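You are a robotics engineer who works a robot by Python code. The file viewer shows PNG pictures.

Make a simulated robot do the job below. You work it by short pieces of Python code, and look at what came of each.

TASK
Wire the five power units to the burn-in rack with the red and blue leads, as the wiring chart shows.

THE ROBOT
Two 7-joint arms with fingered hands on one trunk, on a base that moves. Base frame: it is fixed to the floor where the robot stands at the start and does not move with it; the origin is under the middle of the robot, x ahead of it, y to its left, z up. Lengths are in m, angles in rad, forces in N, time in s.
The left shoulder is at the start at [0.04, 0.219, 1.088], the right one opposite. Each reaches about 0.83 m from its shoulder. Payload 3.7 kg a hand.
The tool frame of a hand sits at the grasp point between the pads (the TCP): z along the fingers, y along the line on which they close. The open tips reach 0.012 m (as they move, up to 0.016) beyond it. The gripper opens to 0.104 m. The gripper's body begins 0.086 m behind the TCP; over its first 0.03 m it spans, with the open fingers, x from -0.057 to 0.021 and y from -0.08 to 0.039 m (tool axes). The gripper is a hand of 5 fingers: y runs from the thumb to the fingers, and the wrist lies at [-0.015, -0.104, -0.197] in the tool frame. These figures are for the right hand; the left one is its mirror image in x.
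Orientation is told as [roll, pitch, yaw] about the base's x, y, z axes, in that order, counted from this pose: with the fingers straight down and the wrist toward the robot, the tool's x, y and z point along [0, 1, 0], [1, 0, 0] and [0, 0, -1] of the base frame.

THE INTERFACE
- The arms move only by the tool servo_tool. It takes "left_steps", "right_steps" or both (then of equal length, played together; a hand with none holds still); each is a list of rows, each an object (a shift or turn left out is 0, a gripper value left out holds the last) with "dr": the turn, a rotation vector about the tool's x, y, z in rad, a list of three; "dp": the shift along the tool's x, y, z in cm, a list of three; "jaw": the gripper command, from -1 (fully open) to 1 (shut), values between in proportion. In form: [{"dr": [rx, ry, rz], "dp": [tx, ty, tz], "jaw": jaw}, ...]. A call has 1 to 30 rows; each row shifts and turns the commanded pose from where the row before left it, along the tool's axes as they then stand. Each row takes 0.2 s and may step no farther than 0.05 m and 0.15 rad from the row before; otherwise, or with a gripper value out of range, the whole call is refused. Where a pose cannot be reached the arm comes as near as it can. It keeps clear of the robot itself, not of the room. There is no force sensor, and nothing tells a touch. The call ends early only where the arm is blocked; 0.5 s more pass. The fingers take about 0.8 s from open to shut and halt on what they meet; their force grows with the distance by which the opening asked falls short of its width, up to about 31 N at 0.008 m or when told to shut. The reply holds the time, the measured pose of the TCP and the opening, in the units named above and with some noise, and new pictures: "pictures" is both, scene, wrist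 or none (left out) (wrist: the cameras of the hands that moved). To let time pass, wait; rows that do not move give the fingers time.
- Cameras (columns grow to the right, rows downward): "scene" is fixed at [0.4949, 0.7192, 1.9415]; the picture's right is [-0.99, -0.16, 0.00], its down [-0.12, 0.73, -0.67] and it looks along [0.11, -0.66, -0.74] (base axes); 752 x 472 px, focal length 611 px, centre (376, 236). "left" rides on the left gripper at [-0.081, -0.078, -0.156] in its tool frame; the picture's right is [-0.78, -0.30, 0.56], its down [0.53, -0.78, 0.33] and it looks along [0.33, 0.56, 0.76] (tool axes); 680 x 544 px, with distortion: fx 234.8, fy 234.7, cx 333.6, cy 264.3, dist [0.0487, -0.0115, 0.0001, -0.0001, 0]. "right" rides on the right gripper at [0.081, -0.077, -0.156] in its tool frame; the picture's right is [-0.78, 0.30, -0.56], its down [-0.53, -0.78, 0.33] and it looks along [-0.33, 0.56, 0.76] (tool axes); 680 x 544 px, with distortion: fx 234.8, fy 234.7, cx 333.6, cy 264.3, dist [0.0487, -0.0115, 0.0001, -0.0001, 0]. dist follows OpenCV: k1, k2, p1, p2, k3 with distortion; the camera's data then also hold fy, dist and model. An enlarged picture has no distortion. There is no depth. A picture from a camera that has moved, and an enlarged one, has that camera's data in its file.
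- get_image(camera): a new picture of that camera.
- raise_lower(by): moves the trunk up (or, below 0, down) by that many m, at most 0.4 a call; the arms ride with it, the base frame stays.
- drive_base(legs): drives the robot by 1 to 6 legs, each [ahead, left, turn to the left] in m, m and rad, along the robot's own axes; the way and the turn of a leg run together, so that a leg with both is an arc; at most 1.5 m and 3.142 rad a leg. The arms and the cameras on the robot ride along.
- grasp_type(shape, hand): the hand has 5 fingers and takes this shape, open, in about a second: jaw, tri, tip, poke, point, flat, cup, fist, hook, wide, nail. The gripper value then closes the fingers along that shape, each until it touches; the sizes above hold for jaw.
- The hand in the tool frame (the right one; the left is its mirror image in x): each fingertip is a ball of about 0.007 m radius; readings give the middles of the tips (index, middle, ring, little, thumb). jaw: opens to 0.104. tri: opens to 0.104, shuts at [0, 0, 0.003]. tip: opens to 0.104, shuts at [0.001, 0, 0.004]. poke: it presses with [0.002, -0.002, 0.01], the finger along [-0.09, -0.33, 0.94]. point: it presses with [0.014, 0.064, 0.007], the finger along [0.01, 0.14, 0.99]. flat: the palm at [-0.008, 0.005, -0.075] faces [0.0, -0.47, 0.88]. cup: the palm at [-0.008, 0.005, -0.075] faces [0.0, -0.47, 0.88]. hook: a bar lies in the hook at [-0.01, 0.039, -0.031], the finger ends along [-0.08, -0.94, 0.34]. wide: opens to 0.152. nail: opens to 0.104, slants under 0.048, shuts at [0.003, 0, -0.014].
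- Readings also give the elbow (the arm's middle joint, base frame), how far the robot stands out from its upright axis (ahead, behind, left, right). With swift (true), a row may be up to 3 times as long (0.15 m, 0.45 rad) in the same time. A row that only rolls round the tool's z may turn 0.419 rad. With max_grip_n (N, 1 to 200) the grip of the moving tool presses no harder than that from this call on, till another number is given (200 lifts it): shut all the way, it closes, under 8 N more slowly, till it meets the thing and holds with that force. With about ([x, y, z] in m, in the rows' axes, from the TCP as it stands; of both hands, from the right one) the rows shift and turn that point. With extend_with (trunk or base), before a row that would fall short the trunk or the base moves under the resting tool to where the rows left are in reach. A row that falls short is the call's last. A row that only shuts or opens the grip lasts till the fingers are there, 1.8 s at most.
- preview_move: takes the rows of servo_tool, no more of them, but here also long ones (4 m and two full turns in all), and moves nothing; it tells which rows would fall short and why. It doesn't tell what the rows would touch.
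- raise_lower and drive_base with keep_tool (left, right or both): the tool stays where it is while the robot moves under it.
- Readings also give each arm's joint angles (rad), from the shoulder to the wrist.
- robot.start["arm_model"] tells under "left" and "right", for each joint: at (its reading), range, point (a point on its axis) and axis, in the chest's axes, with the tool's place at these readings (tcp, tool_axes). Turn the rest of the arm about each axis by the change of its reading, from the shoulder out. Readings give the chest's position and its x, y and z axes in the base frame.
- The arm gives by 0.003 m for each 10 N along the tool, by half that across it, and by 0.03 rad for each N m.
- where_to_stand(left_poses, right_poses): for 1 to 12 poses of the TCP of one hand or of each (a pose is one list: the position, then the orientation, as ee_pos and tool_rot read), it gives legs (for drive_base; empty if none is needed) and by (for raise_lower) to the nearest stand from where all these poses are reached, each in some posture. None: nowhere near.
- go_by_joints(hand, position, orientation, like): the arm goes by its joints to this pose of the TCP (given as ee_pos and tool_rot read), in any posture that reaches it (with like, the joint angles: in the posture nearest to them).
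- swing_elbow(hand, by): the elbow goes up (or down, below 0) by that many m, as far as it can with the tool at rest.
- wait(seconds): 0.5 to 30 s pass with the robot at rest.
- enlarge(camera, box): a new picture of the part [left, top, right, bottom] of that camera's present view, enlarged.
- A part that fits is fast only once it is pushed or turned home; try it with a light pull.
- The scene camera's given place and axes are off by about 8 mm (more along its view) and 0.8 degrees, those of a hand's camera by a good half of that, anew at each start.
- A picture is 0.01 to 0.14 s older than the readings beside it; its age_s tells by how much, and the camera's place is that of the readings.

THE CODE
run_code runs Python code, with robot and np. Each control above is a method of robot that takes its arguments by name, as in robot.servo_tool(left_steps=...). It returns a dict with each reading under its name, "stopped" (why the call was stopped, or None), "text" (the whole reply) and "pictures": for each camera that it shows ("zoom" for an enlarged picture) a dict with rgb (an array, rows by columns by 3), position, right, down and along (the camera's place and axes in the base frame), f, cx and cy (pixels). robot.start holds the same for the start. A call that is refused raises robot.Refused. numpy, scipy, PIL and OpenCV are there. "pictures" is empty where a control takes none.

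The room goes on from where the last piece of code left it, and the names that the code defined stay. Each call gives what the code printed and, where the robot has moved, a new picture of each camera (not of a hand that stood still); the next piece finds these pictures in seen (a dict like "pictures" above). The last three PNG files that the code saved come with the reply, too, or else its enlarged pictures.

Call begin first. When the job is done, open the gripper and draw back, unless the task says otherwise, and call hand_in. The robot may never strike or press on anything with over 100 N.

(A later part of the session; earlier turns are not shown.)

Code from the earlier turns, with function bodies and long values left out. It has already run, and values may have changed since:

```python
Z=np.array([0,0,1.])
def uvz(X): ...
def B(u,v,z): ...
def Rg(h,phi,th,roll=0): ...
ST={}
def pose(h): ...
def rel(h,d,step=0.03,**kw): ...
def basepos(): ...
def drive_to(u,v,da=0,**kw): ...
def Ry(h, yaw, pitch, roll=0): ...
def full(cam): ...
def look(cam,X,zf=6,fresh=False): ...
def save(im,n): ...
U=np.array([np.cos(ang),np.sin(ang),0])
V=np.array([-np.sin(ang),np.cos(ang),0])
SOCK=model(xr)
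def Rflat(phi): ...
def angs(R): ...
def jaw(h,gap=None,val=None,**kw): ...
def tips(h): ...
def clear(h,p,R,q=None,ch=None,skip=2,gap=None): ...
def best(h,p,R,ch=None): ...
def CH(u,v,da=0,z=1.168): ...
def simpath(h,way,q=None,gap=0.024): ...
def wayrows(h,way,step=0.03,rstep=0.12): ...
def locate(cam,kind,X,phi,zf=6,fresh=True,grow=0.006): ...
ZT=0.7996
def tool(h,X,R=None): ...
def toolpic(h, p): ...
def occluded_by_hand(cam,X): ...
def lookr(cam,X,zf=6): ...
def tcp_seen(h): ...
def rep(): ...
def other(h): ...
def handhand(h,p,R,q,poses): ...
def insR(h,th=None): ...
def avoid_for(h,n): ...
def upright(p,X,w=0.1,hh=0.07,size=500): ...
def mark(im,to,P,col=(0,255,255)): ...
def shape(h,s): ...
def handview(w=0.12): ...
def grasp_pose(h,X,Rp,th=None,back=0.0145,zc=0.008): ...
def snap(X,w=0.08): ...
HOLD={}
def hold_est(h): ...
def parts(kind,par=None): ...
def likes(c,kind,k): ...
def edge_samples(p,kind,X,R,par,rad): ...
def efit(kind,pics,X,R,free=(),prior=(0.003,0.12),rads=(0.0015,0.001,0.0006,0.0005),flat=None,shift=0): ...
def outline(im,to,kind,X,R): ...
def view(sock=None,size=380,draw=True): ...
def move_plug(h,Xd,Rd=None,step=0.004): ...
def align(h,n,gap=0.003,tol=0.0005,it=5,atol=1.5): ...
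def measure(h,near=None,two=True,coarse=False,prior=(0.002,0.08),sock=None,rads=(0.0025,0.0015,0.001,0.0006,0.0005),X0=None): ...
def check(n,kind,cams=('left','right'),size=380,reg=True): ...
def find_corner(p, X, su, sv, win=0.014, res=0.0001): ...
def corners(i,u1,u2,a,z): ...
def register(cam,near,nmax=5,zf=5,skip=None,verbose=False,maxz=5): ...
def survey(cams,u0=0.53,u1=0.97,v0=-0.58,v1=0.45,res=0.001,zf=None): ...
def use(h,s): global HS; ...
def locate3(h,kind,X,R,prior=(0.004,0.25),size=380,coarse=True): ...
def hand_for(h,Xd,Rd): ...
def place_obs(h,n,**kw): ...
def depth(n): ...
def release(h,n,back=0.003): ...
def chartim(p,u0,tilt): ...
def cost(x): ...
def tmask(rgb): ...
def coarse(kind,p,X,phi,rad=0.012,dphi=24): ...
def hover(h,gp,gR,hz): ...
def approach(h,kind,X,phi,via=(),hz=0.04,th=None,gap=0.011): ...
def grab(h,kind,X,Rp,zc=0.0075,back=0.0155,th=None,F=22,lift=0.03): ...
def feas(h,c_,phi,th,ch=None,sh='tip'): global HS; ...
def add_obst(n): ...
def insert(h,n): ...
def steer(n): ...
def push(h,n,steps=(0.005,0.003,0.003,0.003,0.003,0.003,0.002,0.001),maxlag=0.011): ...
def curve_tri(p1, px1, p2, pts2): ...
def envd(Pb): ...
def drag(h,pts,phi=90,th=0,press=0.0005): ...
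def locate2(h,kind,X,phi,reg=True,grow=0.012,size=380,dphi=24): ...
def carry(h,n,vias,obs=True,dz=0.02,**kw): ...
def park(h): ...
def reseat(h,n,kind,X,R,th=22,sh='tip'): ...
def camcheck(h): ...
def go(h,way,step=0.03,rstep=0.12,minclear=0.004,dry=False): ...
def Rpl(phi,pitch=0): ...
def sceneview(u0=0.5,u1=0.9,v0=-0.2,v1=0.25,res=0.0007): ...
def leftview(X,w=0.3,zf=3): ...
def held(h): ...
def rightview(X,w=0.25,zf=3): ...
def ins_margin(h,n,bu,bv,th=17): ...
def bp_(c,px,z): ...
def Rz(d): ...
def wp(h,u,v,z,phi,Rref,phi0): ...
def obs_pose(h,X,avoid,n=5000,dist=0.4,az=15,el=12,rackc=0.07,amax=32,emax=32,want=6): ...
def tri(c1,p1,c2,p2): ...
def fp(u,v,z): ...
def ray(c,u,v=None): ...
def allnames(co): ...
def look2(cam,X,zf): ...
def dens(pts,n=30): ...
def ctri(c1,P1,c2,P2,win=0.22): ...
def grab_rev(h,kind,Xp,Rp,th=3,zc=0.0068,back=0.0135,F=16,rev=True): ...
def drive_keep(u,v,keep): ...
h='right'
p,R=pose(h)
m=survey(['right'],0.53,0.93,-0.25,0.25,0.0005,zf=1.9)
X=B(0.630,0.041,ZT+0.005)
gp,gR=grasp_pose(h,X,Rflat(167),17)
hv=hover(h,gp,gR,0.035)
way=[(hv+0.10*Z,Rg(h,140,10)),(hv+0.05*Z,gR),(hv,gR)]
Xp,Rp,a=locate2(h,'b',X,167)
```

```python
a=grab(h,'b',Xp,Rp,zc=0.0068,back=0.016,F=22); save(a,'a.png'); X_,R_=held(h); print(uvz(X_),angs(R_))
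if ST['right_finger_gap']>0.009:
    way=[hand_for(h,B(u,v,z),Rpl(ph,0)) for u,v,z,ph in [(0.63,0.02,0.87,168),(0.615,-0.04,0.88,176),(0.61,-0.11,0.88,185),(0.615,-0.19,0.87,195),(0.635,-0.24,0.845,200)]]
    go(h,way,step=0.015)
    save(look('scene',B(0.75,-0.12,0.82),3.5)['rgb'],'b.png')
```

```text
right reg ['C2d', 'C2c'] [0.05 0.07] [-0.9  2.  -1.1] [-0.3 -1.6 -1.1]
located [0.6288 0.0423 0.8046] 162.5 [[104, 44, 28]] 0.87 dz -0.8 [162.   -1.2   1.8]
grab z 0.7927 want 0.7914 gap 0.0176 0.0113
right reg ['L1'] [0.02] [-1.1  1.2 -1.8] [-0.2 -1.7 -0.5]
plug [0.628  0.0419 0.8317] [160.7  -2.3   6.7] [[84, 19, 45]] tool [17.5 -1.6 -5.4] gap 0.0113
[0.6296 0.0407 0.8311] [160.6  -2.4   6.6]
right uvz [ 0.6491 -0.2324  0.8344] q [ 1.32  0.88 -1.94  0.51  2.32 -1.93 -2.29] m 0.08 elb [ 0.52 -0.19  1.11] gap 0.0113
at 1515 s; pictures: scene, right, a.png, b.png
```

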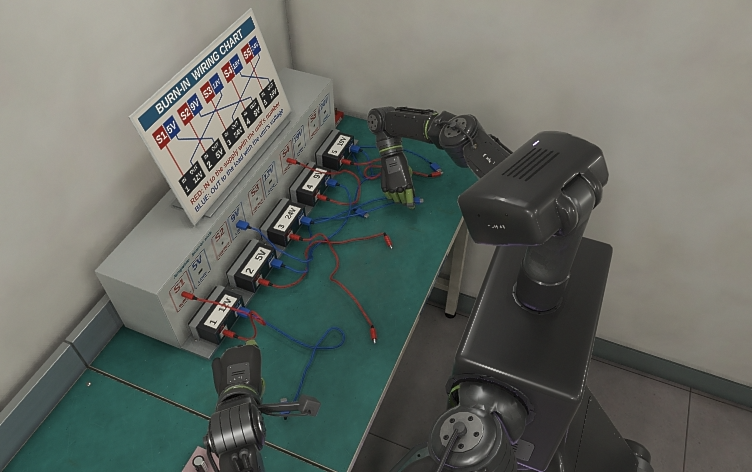

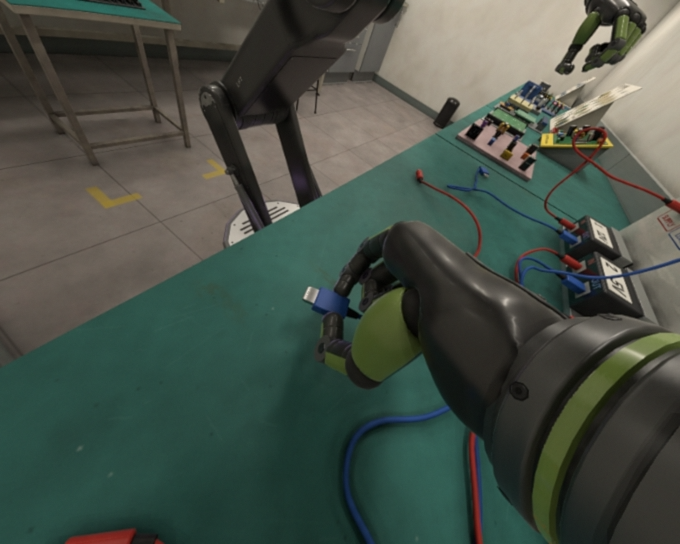

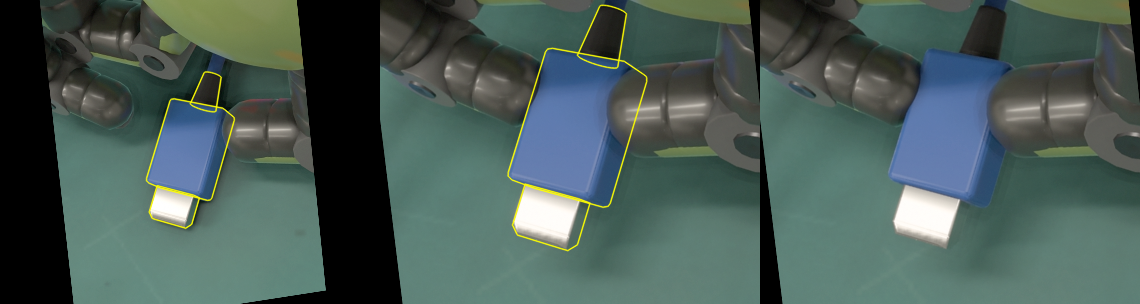

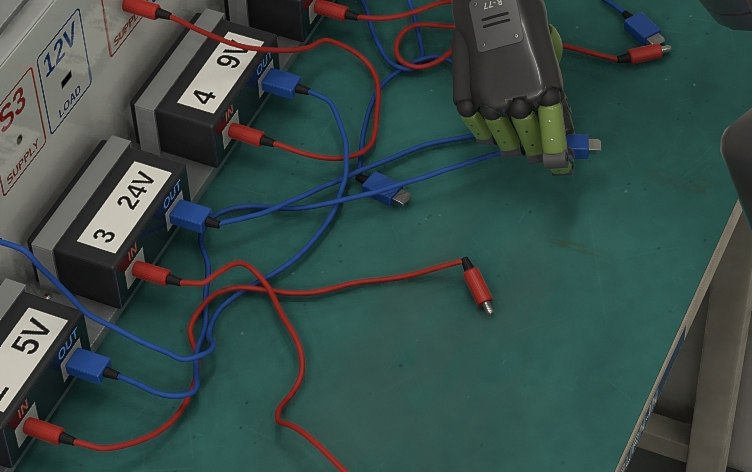

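```python
go(h,[hand_for(h,B(0.632,-0.228,0.82),Rpl(194,0)),hand_for(h,B(0.632,-0.226,0.8085),Rpl(194,0))],step=0.006,minclear=-1)
jaw(h,0.031); HOLD.pop(h); rel(h,[0,0,0.03],step=0.008); rel(h,[0,0.02,0.06],step=0.02)
p,R=pose(h)
go(h,[(B(0.64,-0.10,0.95),Rg(h,140,10)),(B(0.68,-0.08,0.98),Ry('right',35,8))])
m=survey(['right'],0.53,0.93,-0.30,0.20,0.0005,zf=1.9); save(m,'a.png')
save(look('scene',B(0.75,-0.10,0.82),3.5)['rgb'],'b.png')
```

```text
right uvz [ 0.644  -0.219   0.7991] q [ 1.22  0.86 -1.89  0.47  2.37 -1.86 -2.24] m 0.15 elb [ 0.52 -0.19  1.09] gap 0.0113
right uvz [ 0.6794 -0.0801  0.9807] q [ 1.8   1.67 -1.81  2.12  1.69 -0.8  -0.21] m 0.40 elb [ 0.31 -0.28  1.16] gap 0.0307
at 1525 s; pictures: scene, right, a.png, b.png
```

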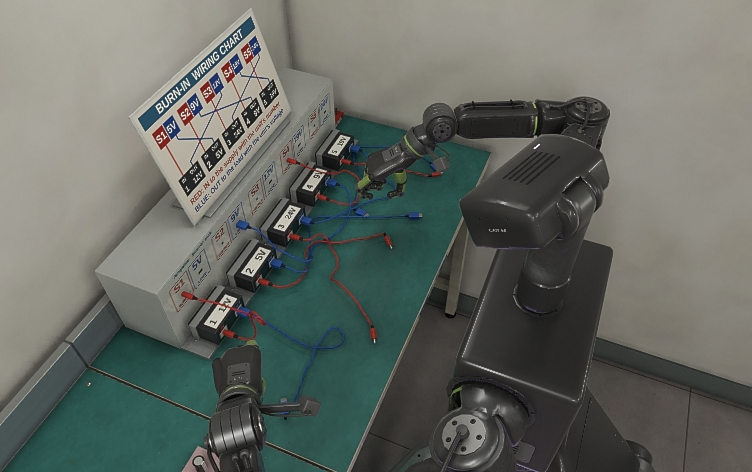

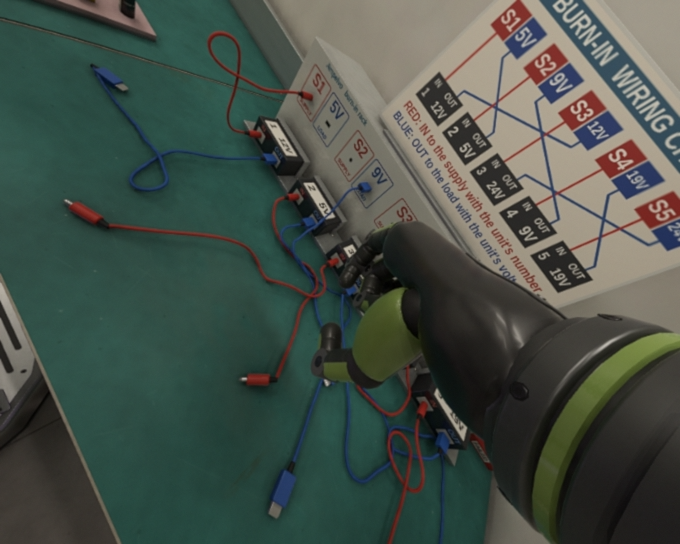

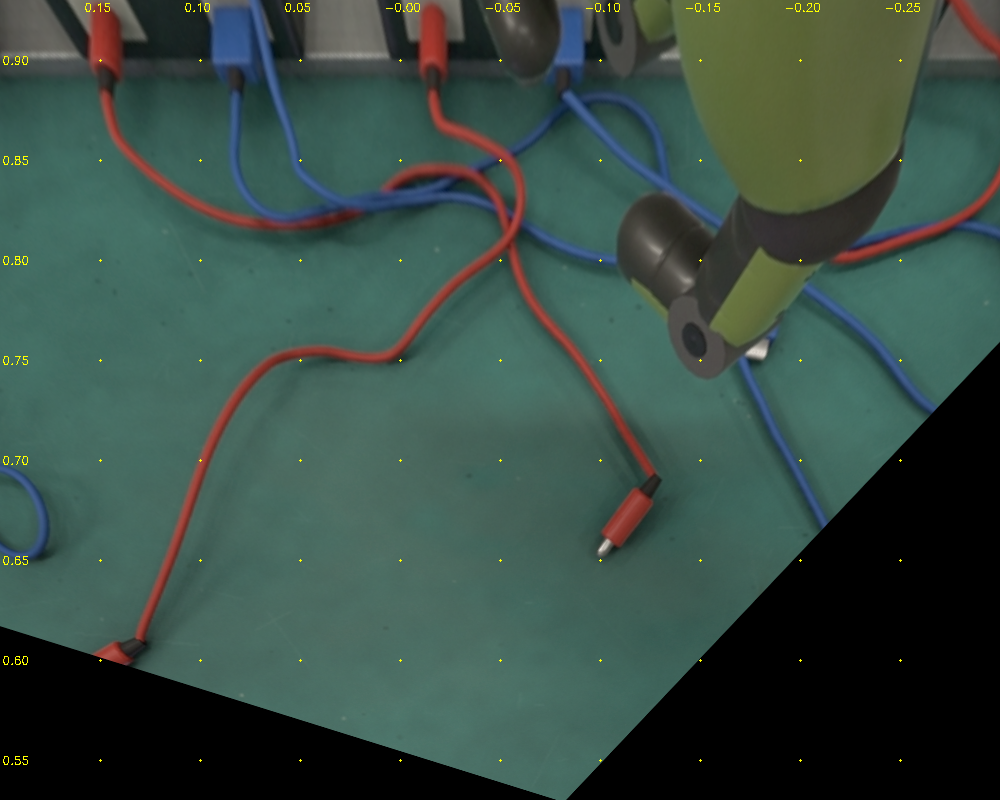

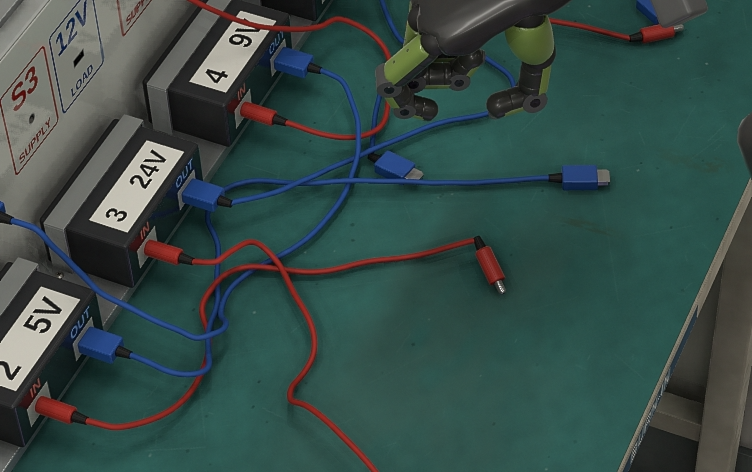

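```python
jaw(h,0.022)
X=B(0.591,0.160,ZT+0.0055); gp,gR=grasp_pose(h,X,Rflat(115),17); hv=hover(h,gp,gR,0.035)
way=[(hv+0.10*Z+0.02*U-0.05*V,Rg(h,115,12)),(hv+0.05*Z,gR),(hv,gR)]
go(h,way,dry=True)
go(h,way)
Xp,Rp,a=locate2(h,'r',X,115); save(a,'a.png')
```

```text
(0.038, 4, 'table') 0.03 0.0119 [ 1.3   1.1  -2.01  2.42  0.34 -0.75  1.47] right hand would fall short: row 5 (row 5: joint 4 at its end (1 is at the shoulder); short by 0.011 m and 0.017 rad; another posture of the arm reaches the last pose; with extend_with the robot looks for a place from which the rows are in reach)
Traceback (most recent call last):
  File "code221", line 5, in <module>
    go(h,way)
    ~~^^^^^^^
  File "code92", line 7, in go
    if not okp: raise RuntimeError(pv['text'].split('\n')[0][:300])
                ^^^^^^^^^^^^^^^^^^^^^^^^^^^^^^^^^^^^^^^^^^^^^^^^^^^
RuntimeError: right hand would fall short: row 5 (row 5: joint 4 at its end (1 is at the shoulder); short by 0.011 m and 0.017 rad; another posture of the arm reaches the last pose; with extend_with the robot looks for a place from which the rows are in reach)
at 1526 s; pictures: scene, right
```

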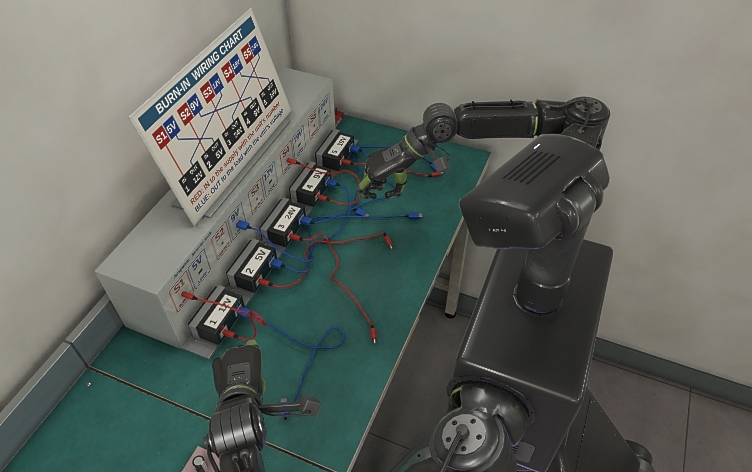

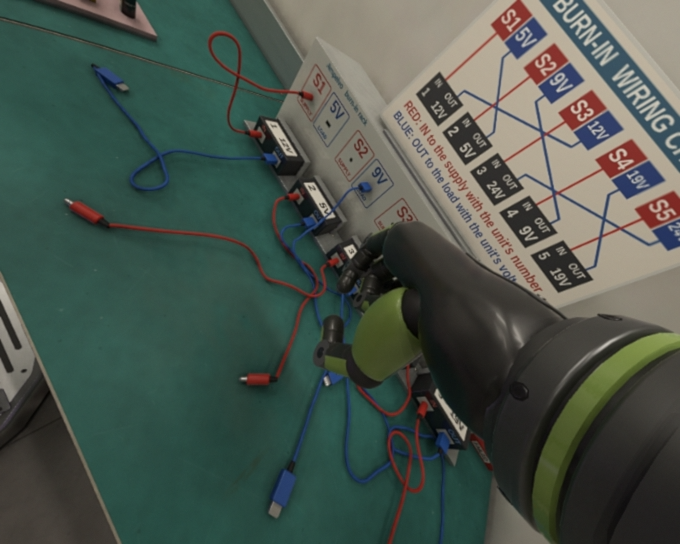

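```python
drive_to(0.215,0.262)
go(h,way,dry=True)
go(h,way)
Xp,Rp,a=locate2(h,'r',X,115); save(a,'a.png')
```

```text
base (array([0.2099, 0.2592]), np.float64(0.004385792929299526))
(0.038, 4, 'table') 0.18 0.0002 [ 1.32  1.05 -1.91  2.24  0.58 -0.66  1.29] every row is in reach
right uvz [0.5803 0.1487 0.8266] q [ 1.32  1.05 -1.9   2.24  0.61 -0.67  1.27] m 0.27 elb [ 0.42 -0.22  1.12] gap 0.0217
located [0.5902 0.1591 0.8056] 120.4 [[117, 32, 16]] 0.89 dz -0.1 [119.5  -2.    0. ]
at 1531 s; pictures: scene, right, left, a.png
```

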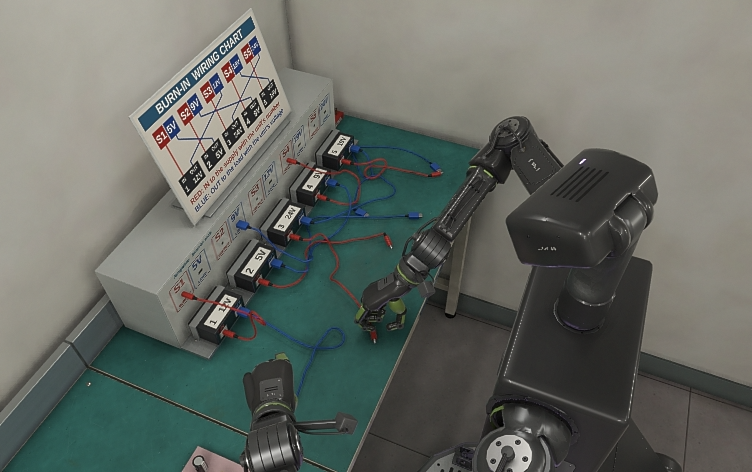

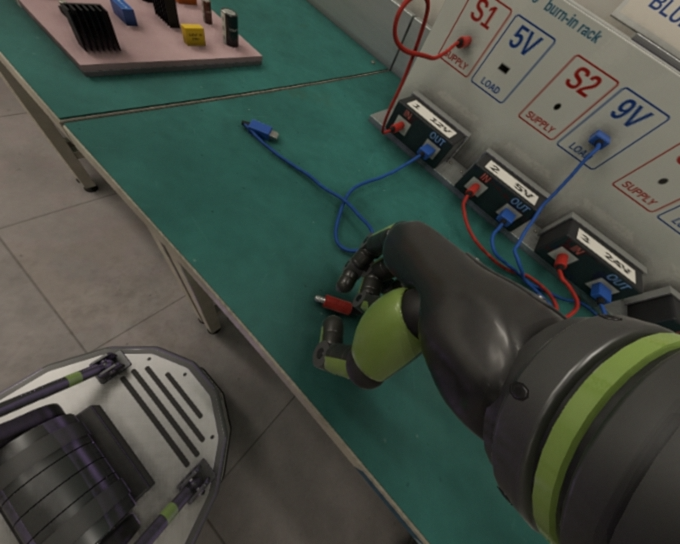

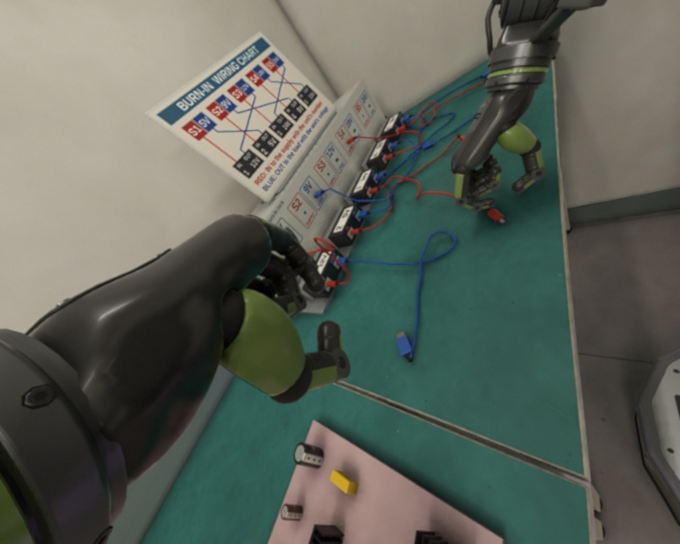

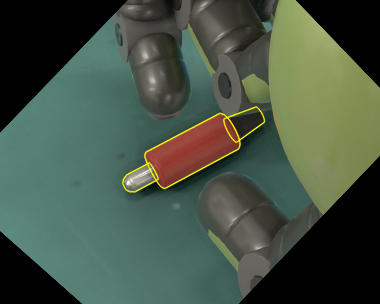

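```python
a=grab(h,'r',Xp,Rp,zc=0.0068,back=0.016,F=22); save(a,'a.png'); X_,R_=held(h); print(uvz(X_),angs(R_))
```

```text
located [0.5904 0.1594 0.8056] 120.4 [[95, 34, 36]] 0.85 dz -0.2 [119.2  -2.5  -0. ]
grab z 0.7931 want 0.7914 gap 0.0108 0.0042
plug [0.5871 0.1576 0.8336] [124.   -0.9  -0.2] [[63, 17, 42]] tool [17.2 -4.1 -7.4] gap 0.0042
[0.5875 0.1548 0.8336] [123.8  -0.9  -0.2]
at 1537 s; pictures: scene, right, a.png
```

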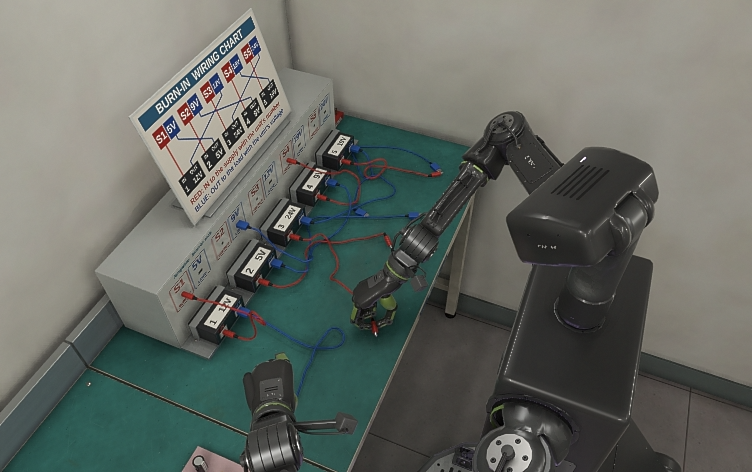

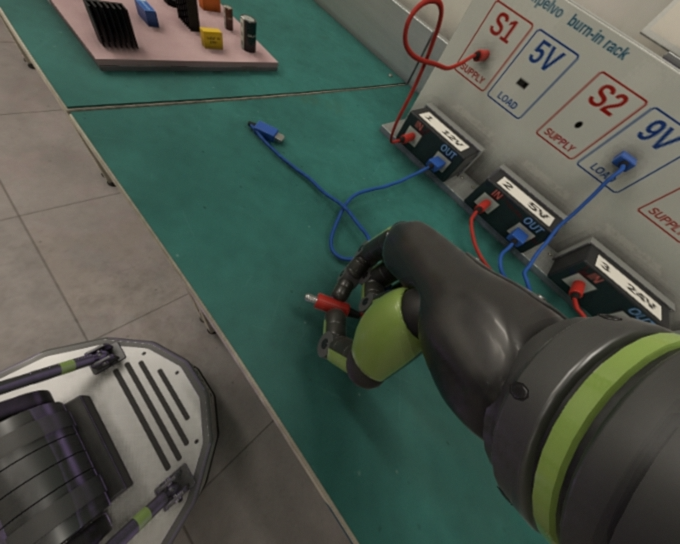

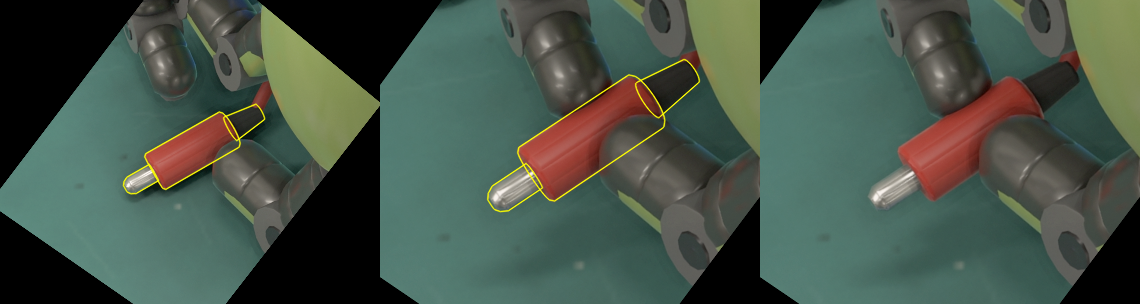

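```python
way=[hand_for(h,B(u,v,z),Rpl(ph,0)) for u,v,z,ph in [(0.62,0.12,0.89,112),(0.67,0.04,0.97,90),(0.68,-0.07,1.0,75),(0.70,-0.17,0.99,60)]]
go(h,way,dry=True)
go(h,way,step=0.015)
save(look('scene',B(0.77,-0.10,0.87),3.0)['rgb'],'a.png')
full('left'); save(look('left',B(0.78,-0.10,0.87),3.0)['rgb'],'b.png')
```

```text
(0.046, 4, 'table') 0.32 0.0001 [ 1.79  1.55 -1.82  1.89  1.14 -0.95  1.18] every row is in reach
right uvz [ 0.6946 -0.1851  0.9779] q [ 1.65  1.55 -1.69  1.91  1.12 -0.96  1.2 ] m 0.61 elb [ 0.28 -0.27  1.17] gap 0.0042
at 1543 s; pictures: scene, right, a.png, b.png
```

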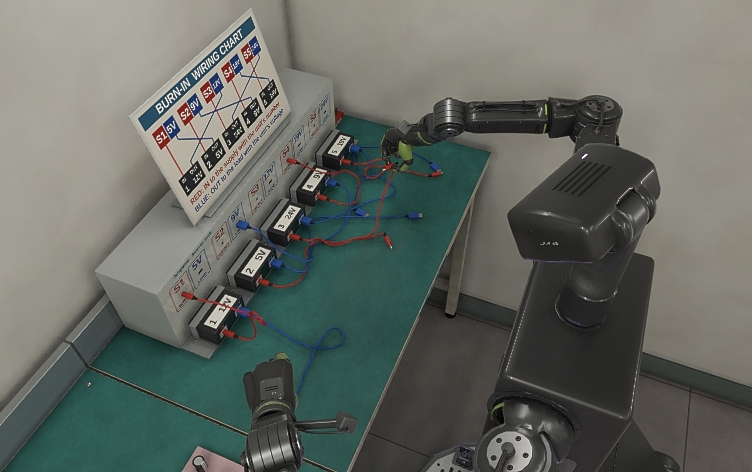

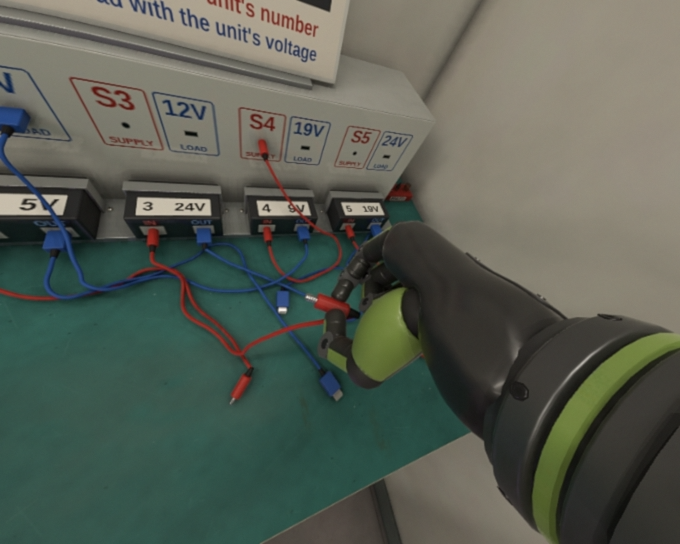

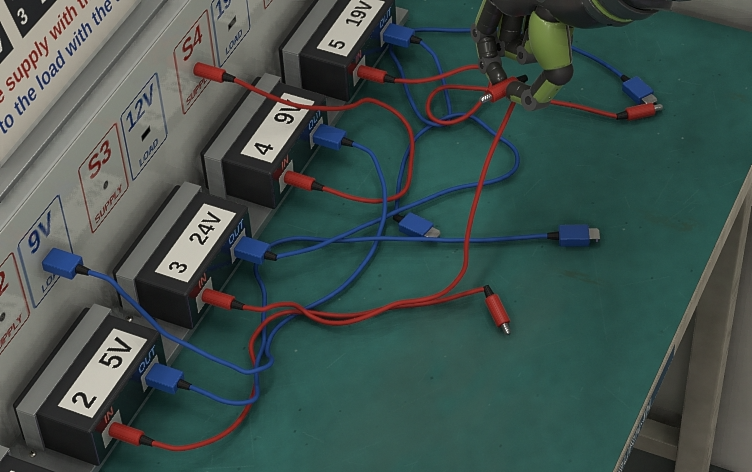

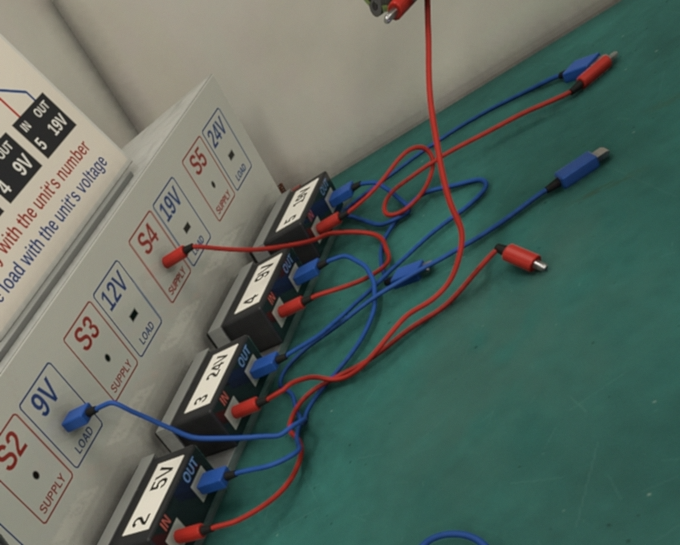

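```python
way=[hand_for(h,B(u,v,z),Rpl(ph,0)) for u,v,z,ph in [(0.73,-0.22,0.98,60),(0.77,-0.27,0.97,60)]]
go(h,way,dry=True)
go(h,way,step=0.012)
save(look('scene',B(0.77,-0.10,0.87),3.0)['rgb'],'a.png')
full('left'); save(look('left',B(0.78,-0.10,0.87),3.0)['rgb'],'b.png')
```

```text
(0.146, 4, 'unit') 0.7 0.0002 [ 1.59  1.34 -1.71  1.3   1.46 -0.76  0.72] every row is in reach
right uvz [ 0.7659 -0.2819  0.9585] q [ 1.57  1.35 -1.67  1.34  1.42 -0.78  0.75] m 0.90 elb [ 0.35 -0.26  1.17] gap 0.0039
at 1546 s; pictures: scene, right, a.png, b.png
```

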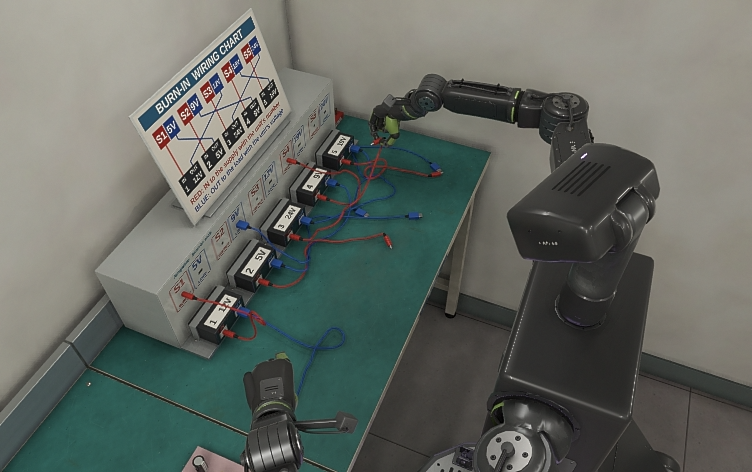

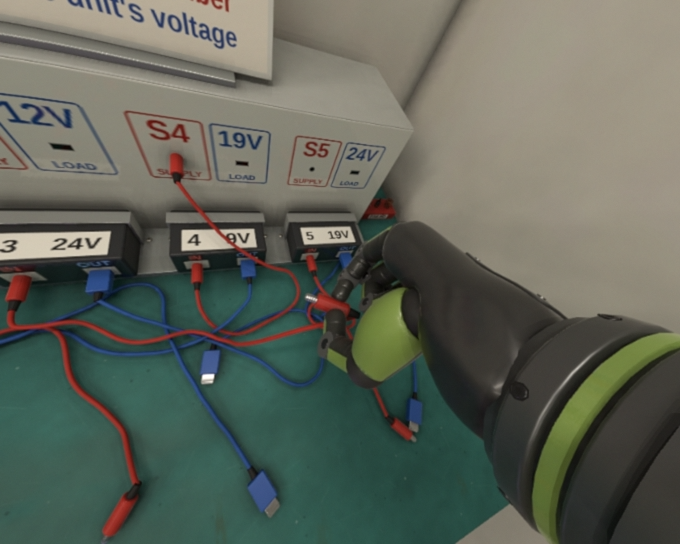

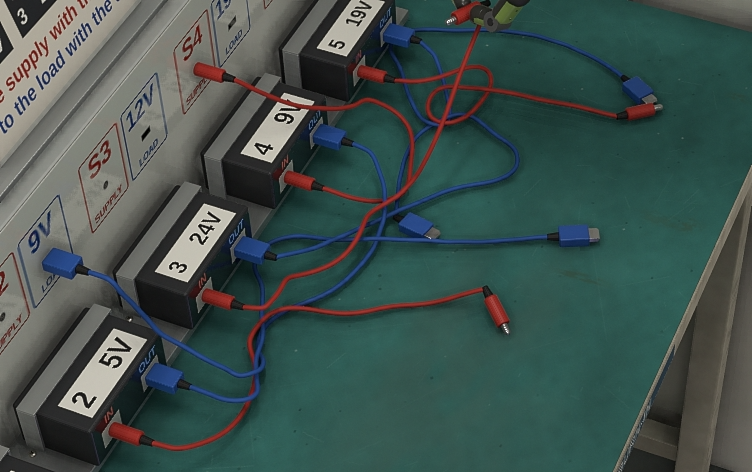

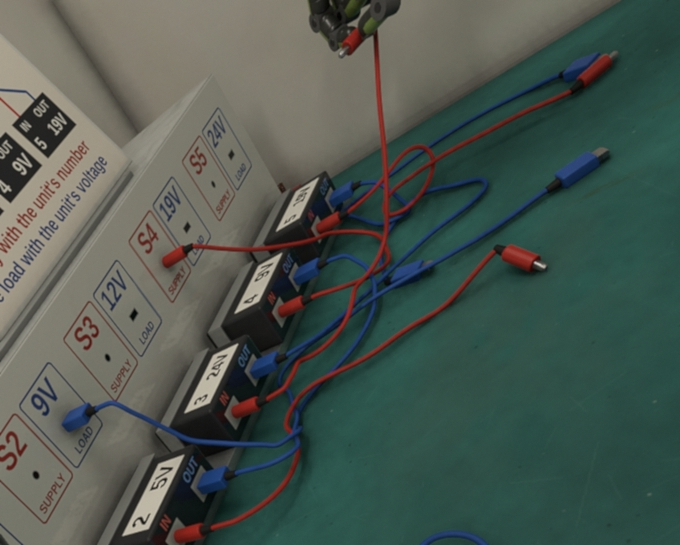

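```python
drive_keep(0.278,0.24,'right')
bp=basepos()[0]; print(ins_margin(h,'S3',bp[0],bp[1]))
way=[hand_for(h,B(u,v,z),Rpl(ph,0)) for u,v,z,ph in [(0.82,-0.21,0.99,45),(0.86,-0.11,0.98,22),(0.885,-0.05,0.96,8)]]
go(h,way,dry=True)
go(h,way,step=0.012)
save(look('scene',B(0.80,-0.10,0.87),3.0)['rgb'],'a.png')
full('left'); save(look('left',B(0.80,-0.10,0.87),3.0)['rgb'],'b.png')
```

```text
base (array([0.2821, 0.2413]), np.float64(0.010385792929299503)) None
[0.32, 0.48]
(0.085, 5, 'rack') 0.27 0.0002 [ 1.52  0.7  -1.63  1.54  0.87 -1.74  2.42] every row is in reach
right uvz [ 0.8725 -0.0551  0.9471] q [ 1.5   0.7  -1.6   1.54  0.86 -1.75  2.4 ] m 0.26 elb [ 0.58 -0.16  1.16] gap 0.0039
at 1554 s; pictures: scene, right, left, a.png, b.png
```

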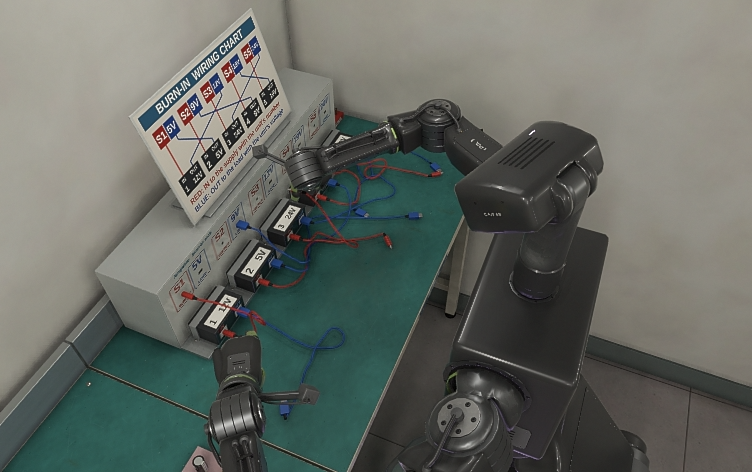

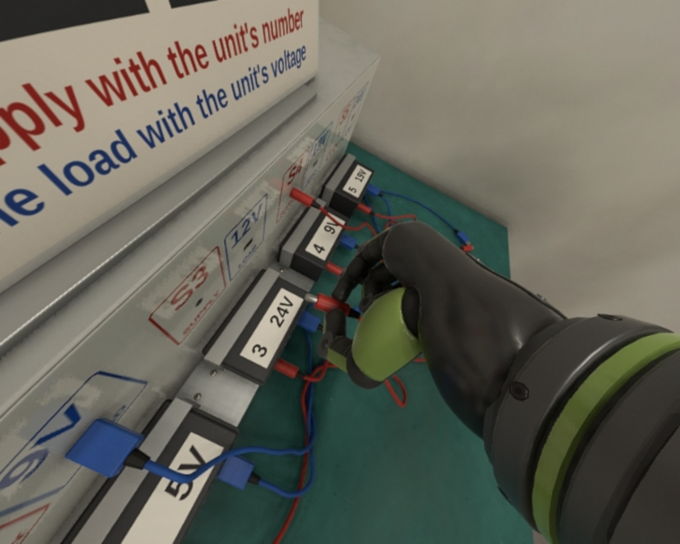

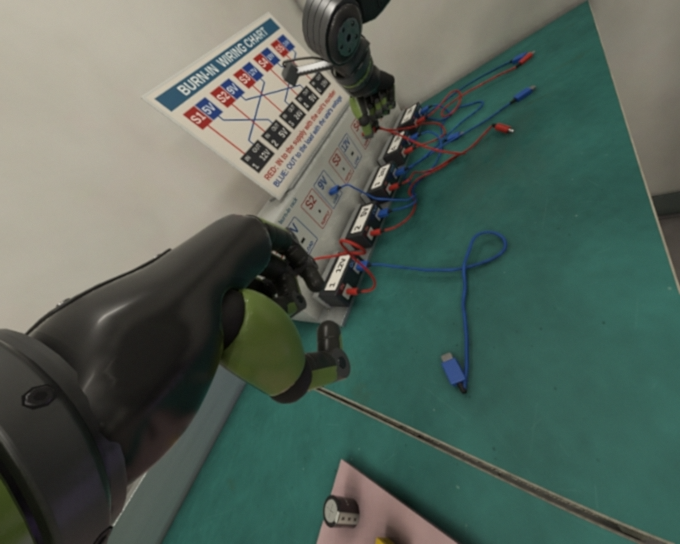

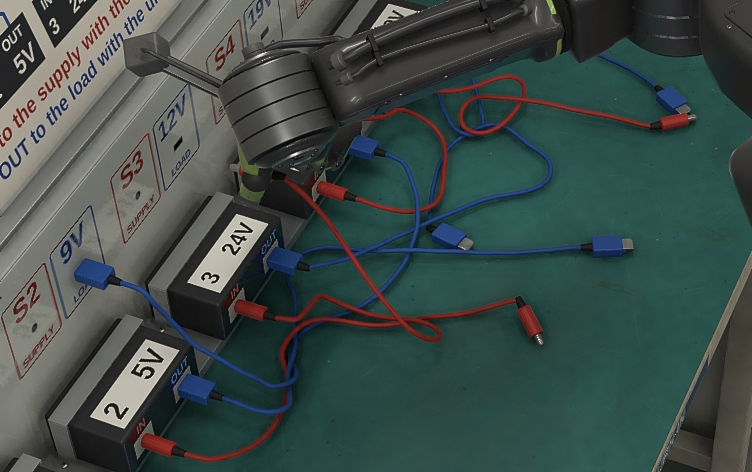

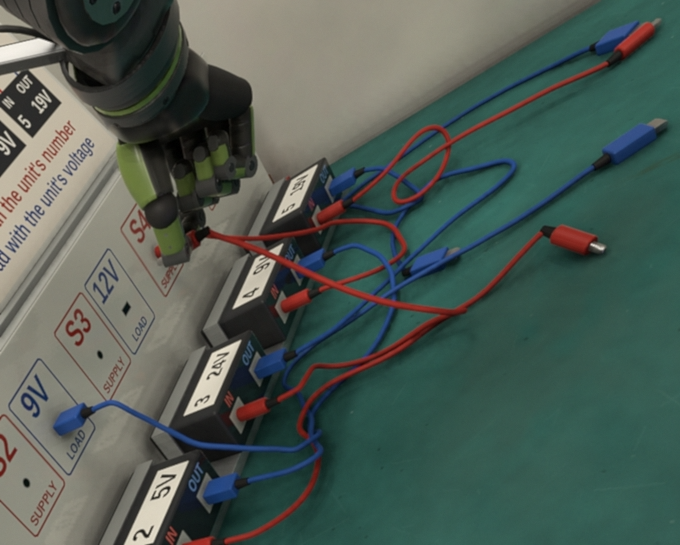

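```python
carry(h,'S3',[],dz=0.005,el=8)
```

```text
669 12 {'env': 1357, 'hand': 48, 'obst': 1, 'ik': 1}
observer [0.8426 0.4202 1.0058] az 16 2.14
left uvz [0.877  0.2515 1.0684] q [ 1.19  0.21 -0.71  0.61  2.43 -1.6  -2.37] m 0.41 elb [0.62 0.52 1.06] gap 0.0234
right uvz [ 0.9147 -0.0213  0.9179] q [ 1.45  0.45 -1.58  1.19  0.84 -1.76  2.45] m 0.24 elb [ 0.62 -0.09  1.13] gap 0.0039
tip-sock [-24.5  -0.7  -1.2] [-0.   0.6 -0.2] [[60, 38, 44], [46, 31, 39]] tool [16.8 -3.7 -6.8] gap 0.0039
at 1559 s; pictures: scene, right, left, a.png
```

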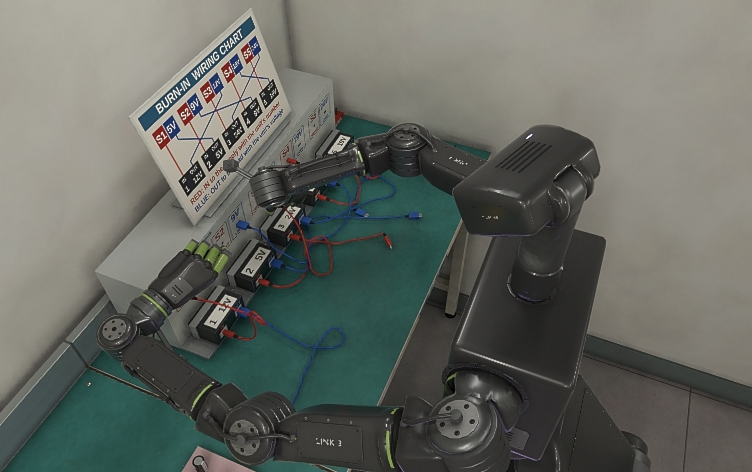

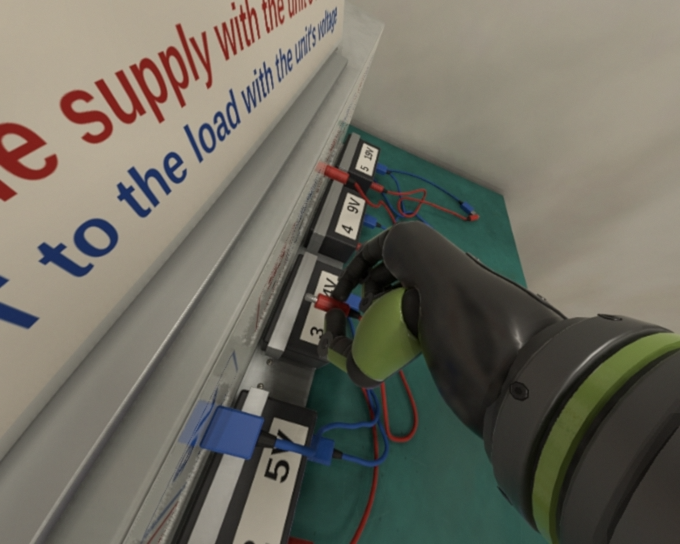

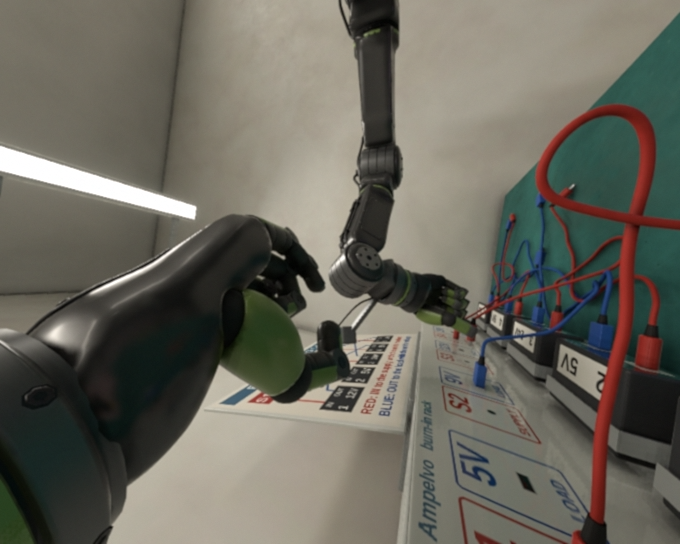

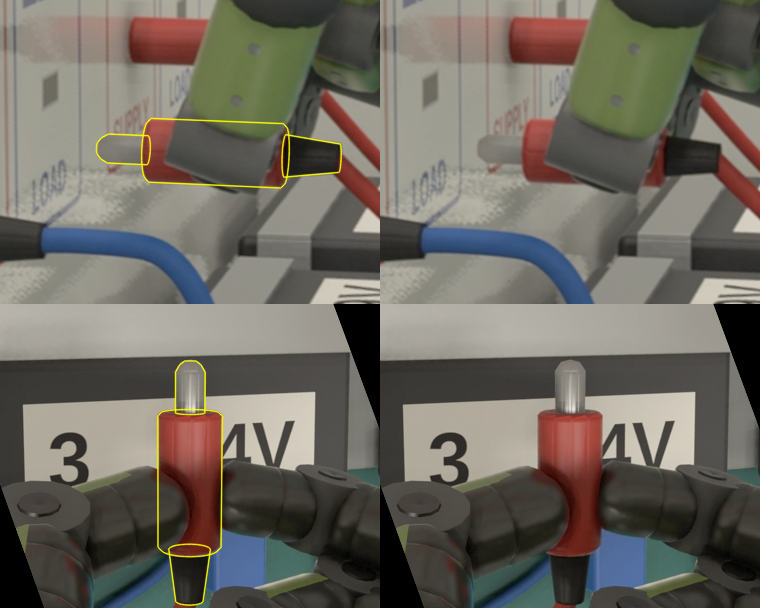

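```python
ok=insert(h,'S3')
```

```text
tip-sock [-9.8 -0.7  0.1] [-0.5  0.6 -0.2] [[63, 40, 40], [53, 39, 39]] tool [16.9 -3.7 -6.7] gap 0.0039
tip-sock [-4.   0.6  0.1] [-0.6  0.7 -0.2] [[60, 38, 43], [50, 37, 37]] tool [16.9 -3.8 -6.8] gap 0.0039
tip-sock [-3.6 -0.3 -0.3] [-0.6  0.7 -0.2] [[58, 30, 43], [54, 37, 39]] tool [16.7 -3.7 -6.8] gap 0.0039
tip-sock [1.3 0.  0.1] [-0.1 -0.4 -0.2] [[53, 0, 41], [54, 26, 35]] tool [16.3 -3.7 -6.5] gap 0.0038
tip-sock [3.  0.  0.1] [-0.3  0.1 -0.2] [[36, 0, 42], [52, 13, 34]] tool [16.  -3.4 -7. ] gap 0.0036
tip-sock [ 4.  -0.   0.1] [ 0.2  0.4 -0.2] [[28, 0, 41], [53, 7, 32]] tool [15.7 -3.4 -7.2] gap 0.0036
tip-sock [ 5.  -0.1 -0. ] [ 1.2  0.5 -0.2] [[19, 0, 39], [55, 11, 39]] tool [14.7 -3.5 -7.5] gap 0.0035
tip-sock [ 8.8 -0.5  0. ] [ 0.3  0.2 -0.2] [[13, 1, 37], [52, 7, 36]] tool [14.4 -3.1 -7.3] gap 0.0035
tip-sock [ 9.5 -0.6  0. ] [-1.   0.2 -0.2] [[14, 2, 42], [51, 3, 33]] tool [14.5 -2.7 -7.2] gap 0.0034
home; lag 4.6
inserted True
check S3 front-face [0.1 0.2 0. ] [-0.   0.3  0. ] [[117, 1, 39], [117, 9, 26]]
at 1571 s; pictures: scene, right, a.png, b.png
```

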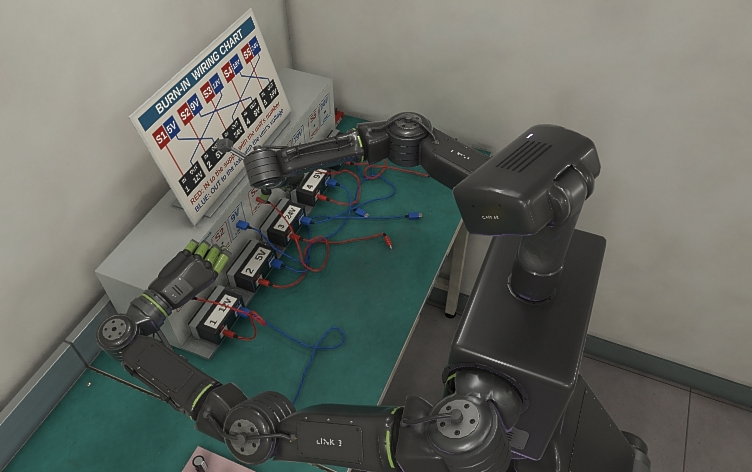

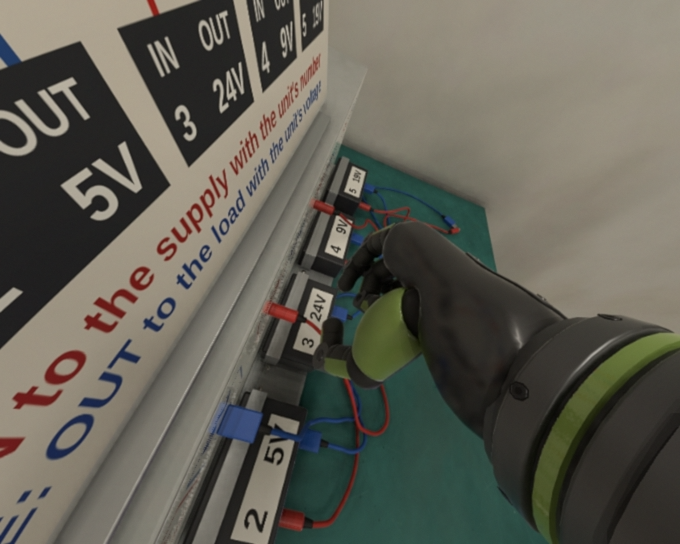

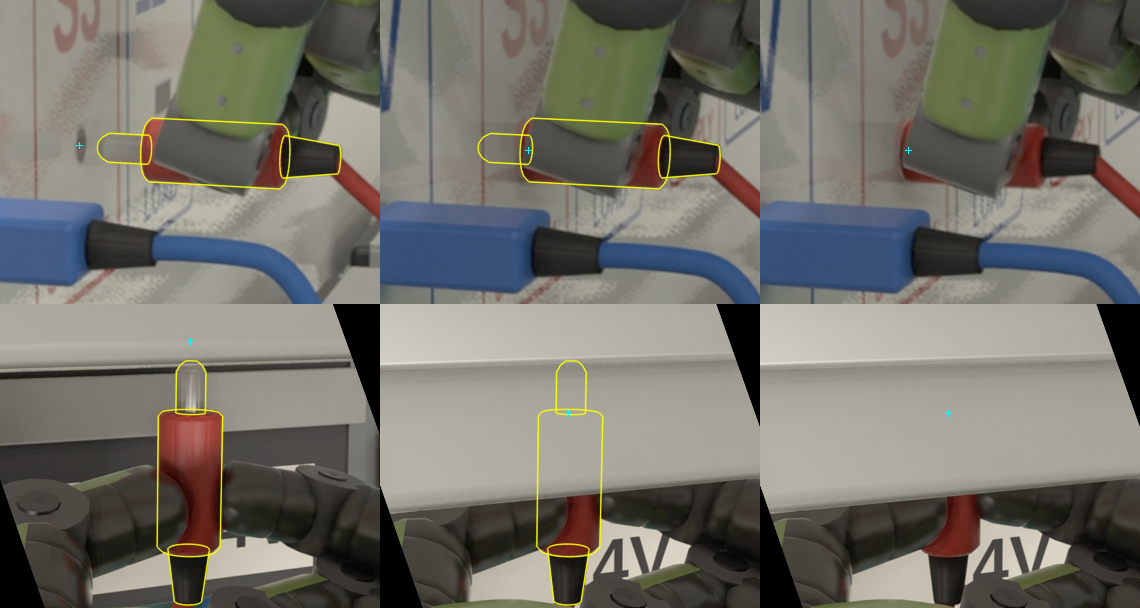

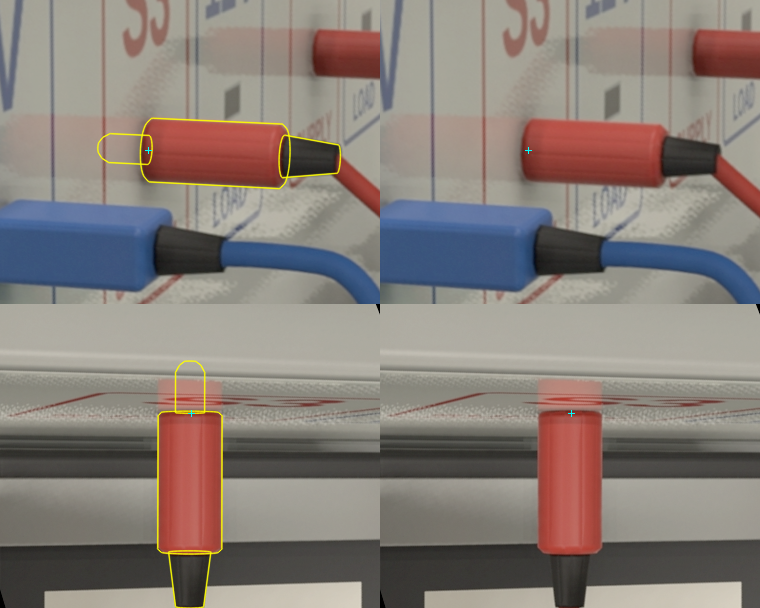

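```python
def park_left():
    p,R=pose('left'); way=[(p-0.06*U+0.06*Z+0.03*V,R),(B(0.70,0.42,1.04),Ry('left',-55,20))]
    go('left',way)
def park_right(v=-0.08):
    p,R=pose('right'); pu=uvz(p)
    go('right',[(p+0.03*Z-0.05*U,R),(B(0.74,(pu[1]+v)/2,max(1.0,pu[2]+0.02)),Ry('right',55,8)),(B(0.68,v,0.99),Ry('right',35,8))])
park_left(); park_right()
m=survey(['right'],0.53,0.93,-0.30,0.20,0.0005,zf=1.9); save(m,'a.png')
save(look('scene',B(0.79,-0.03,0.84),3.8)['rgb'],'b.png')
full('left'); save(look('left',B(0.80,-0.03,0.85),3.5)['rgb'],'c.png')
```

```text
left uvz [0.6976 0.4209 1.0387] q [ 1.18  1.34 -1.06  2.22  1.72 -0.74 -0.17] m 0.30 elb [0.41 0.77 1.15] gap 0.0234
right uvz [ 0.6788 -0.0816  0.9914] q [ 1.64  1.67 -1.63  2.17  1.68 -0.8  -0.15] m 0.34 elb [ 0.31 -0.3   1.17] gap 0.0244
at 1581 s; pictures: scene, right, left, a.png, b.png, c.png
```

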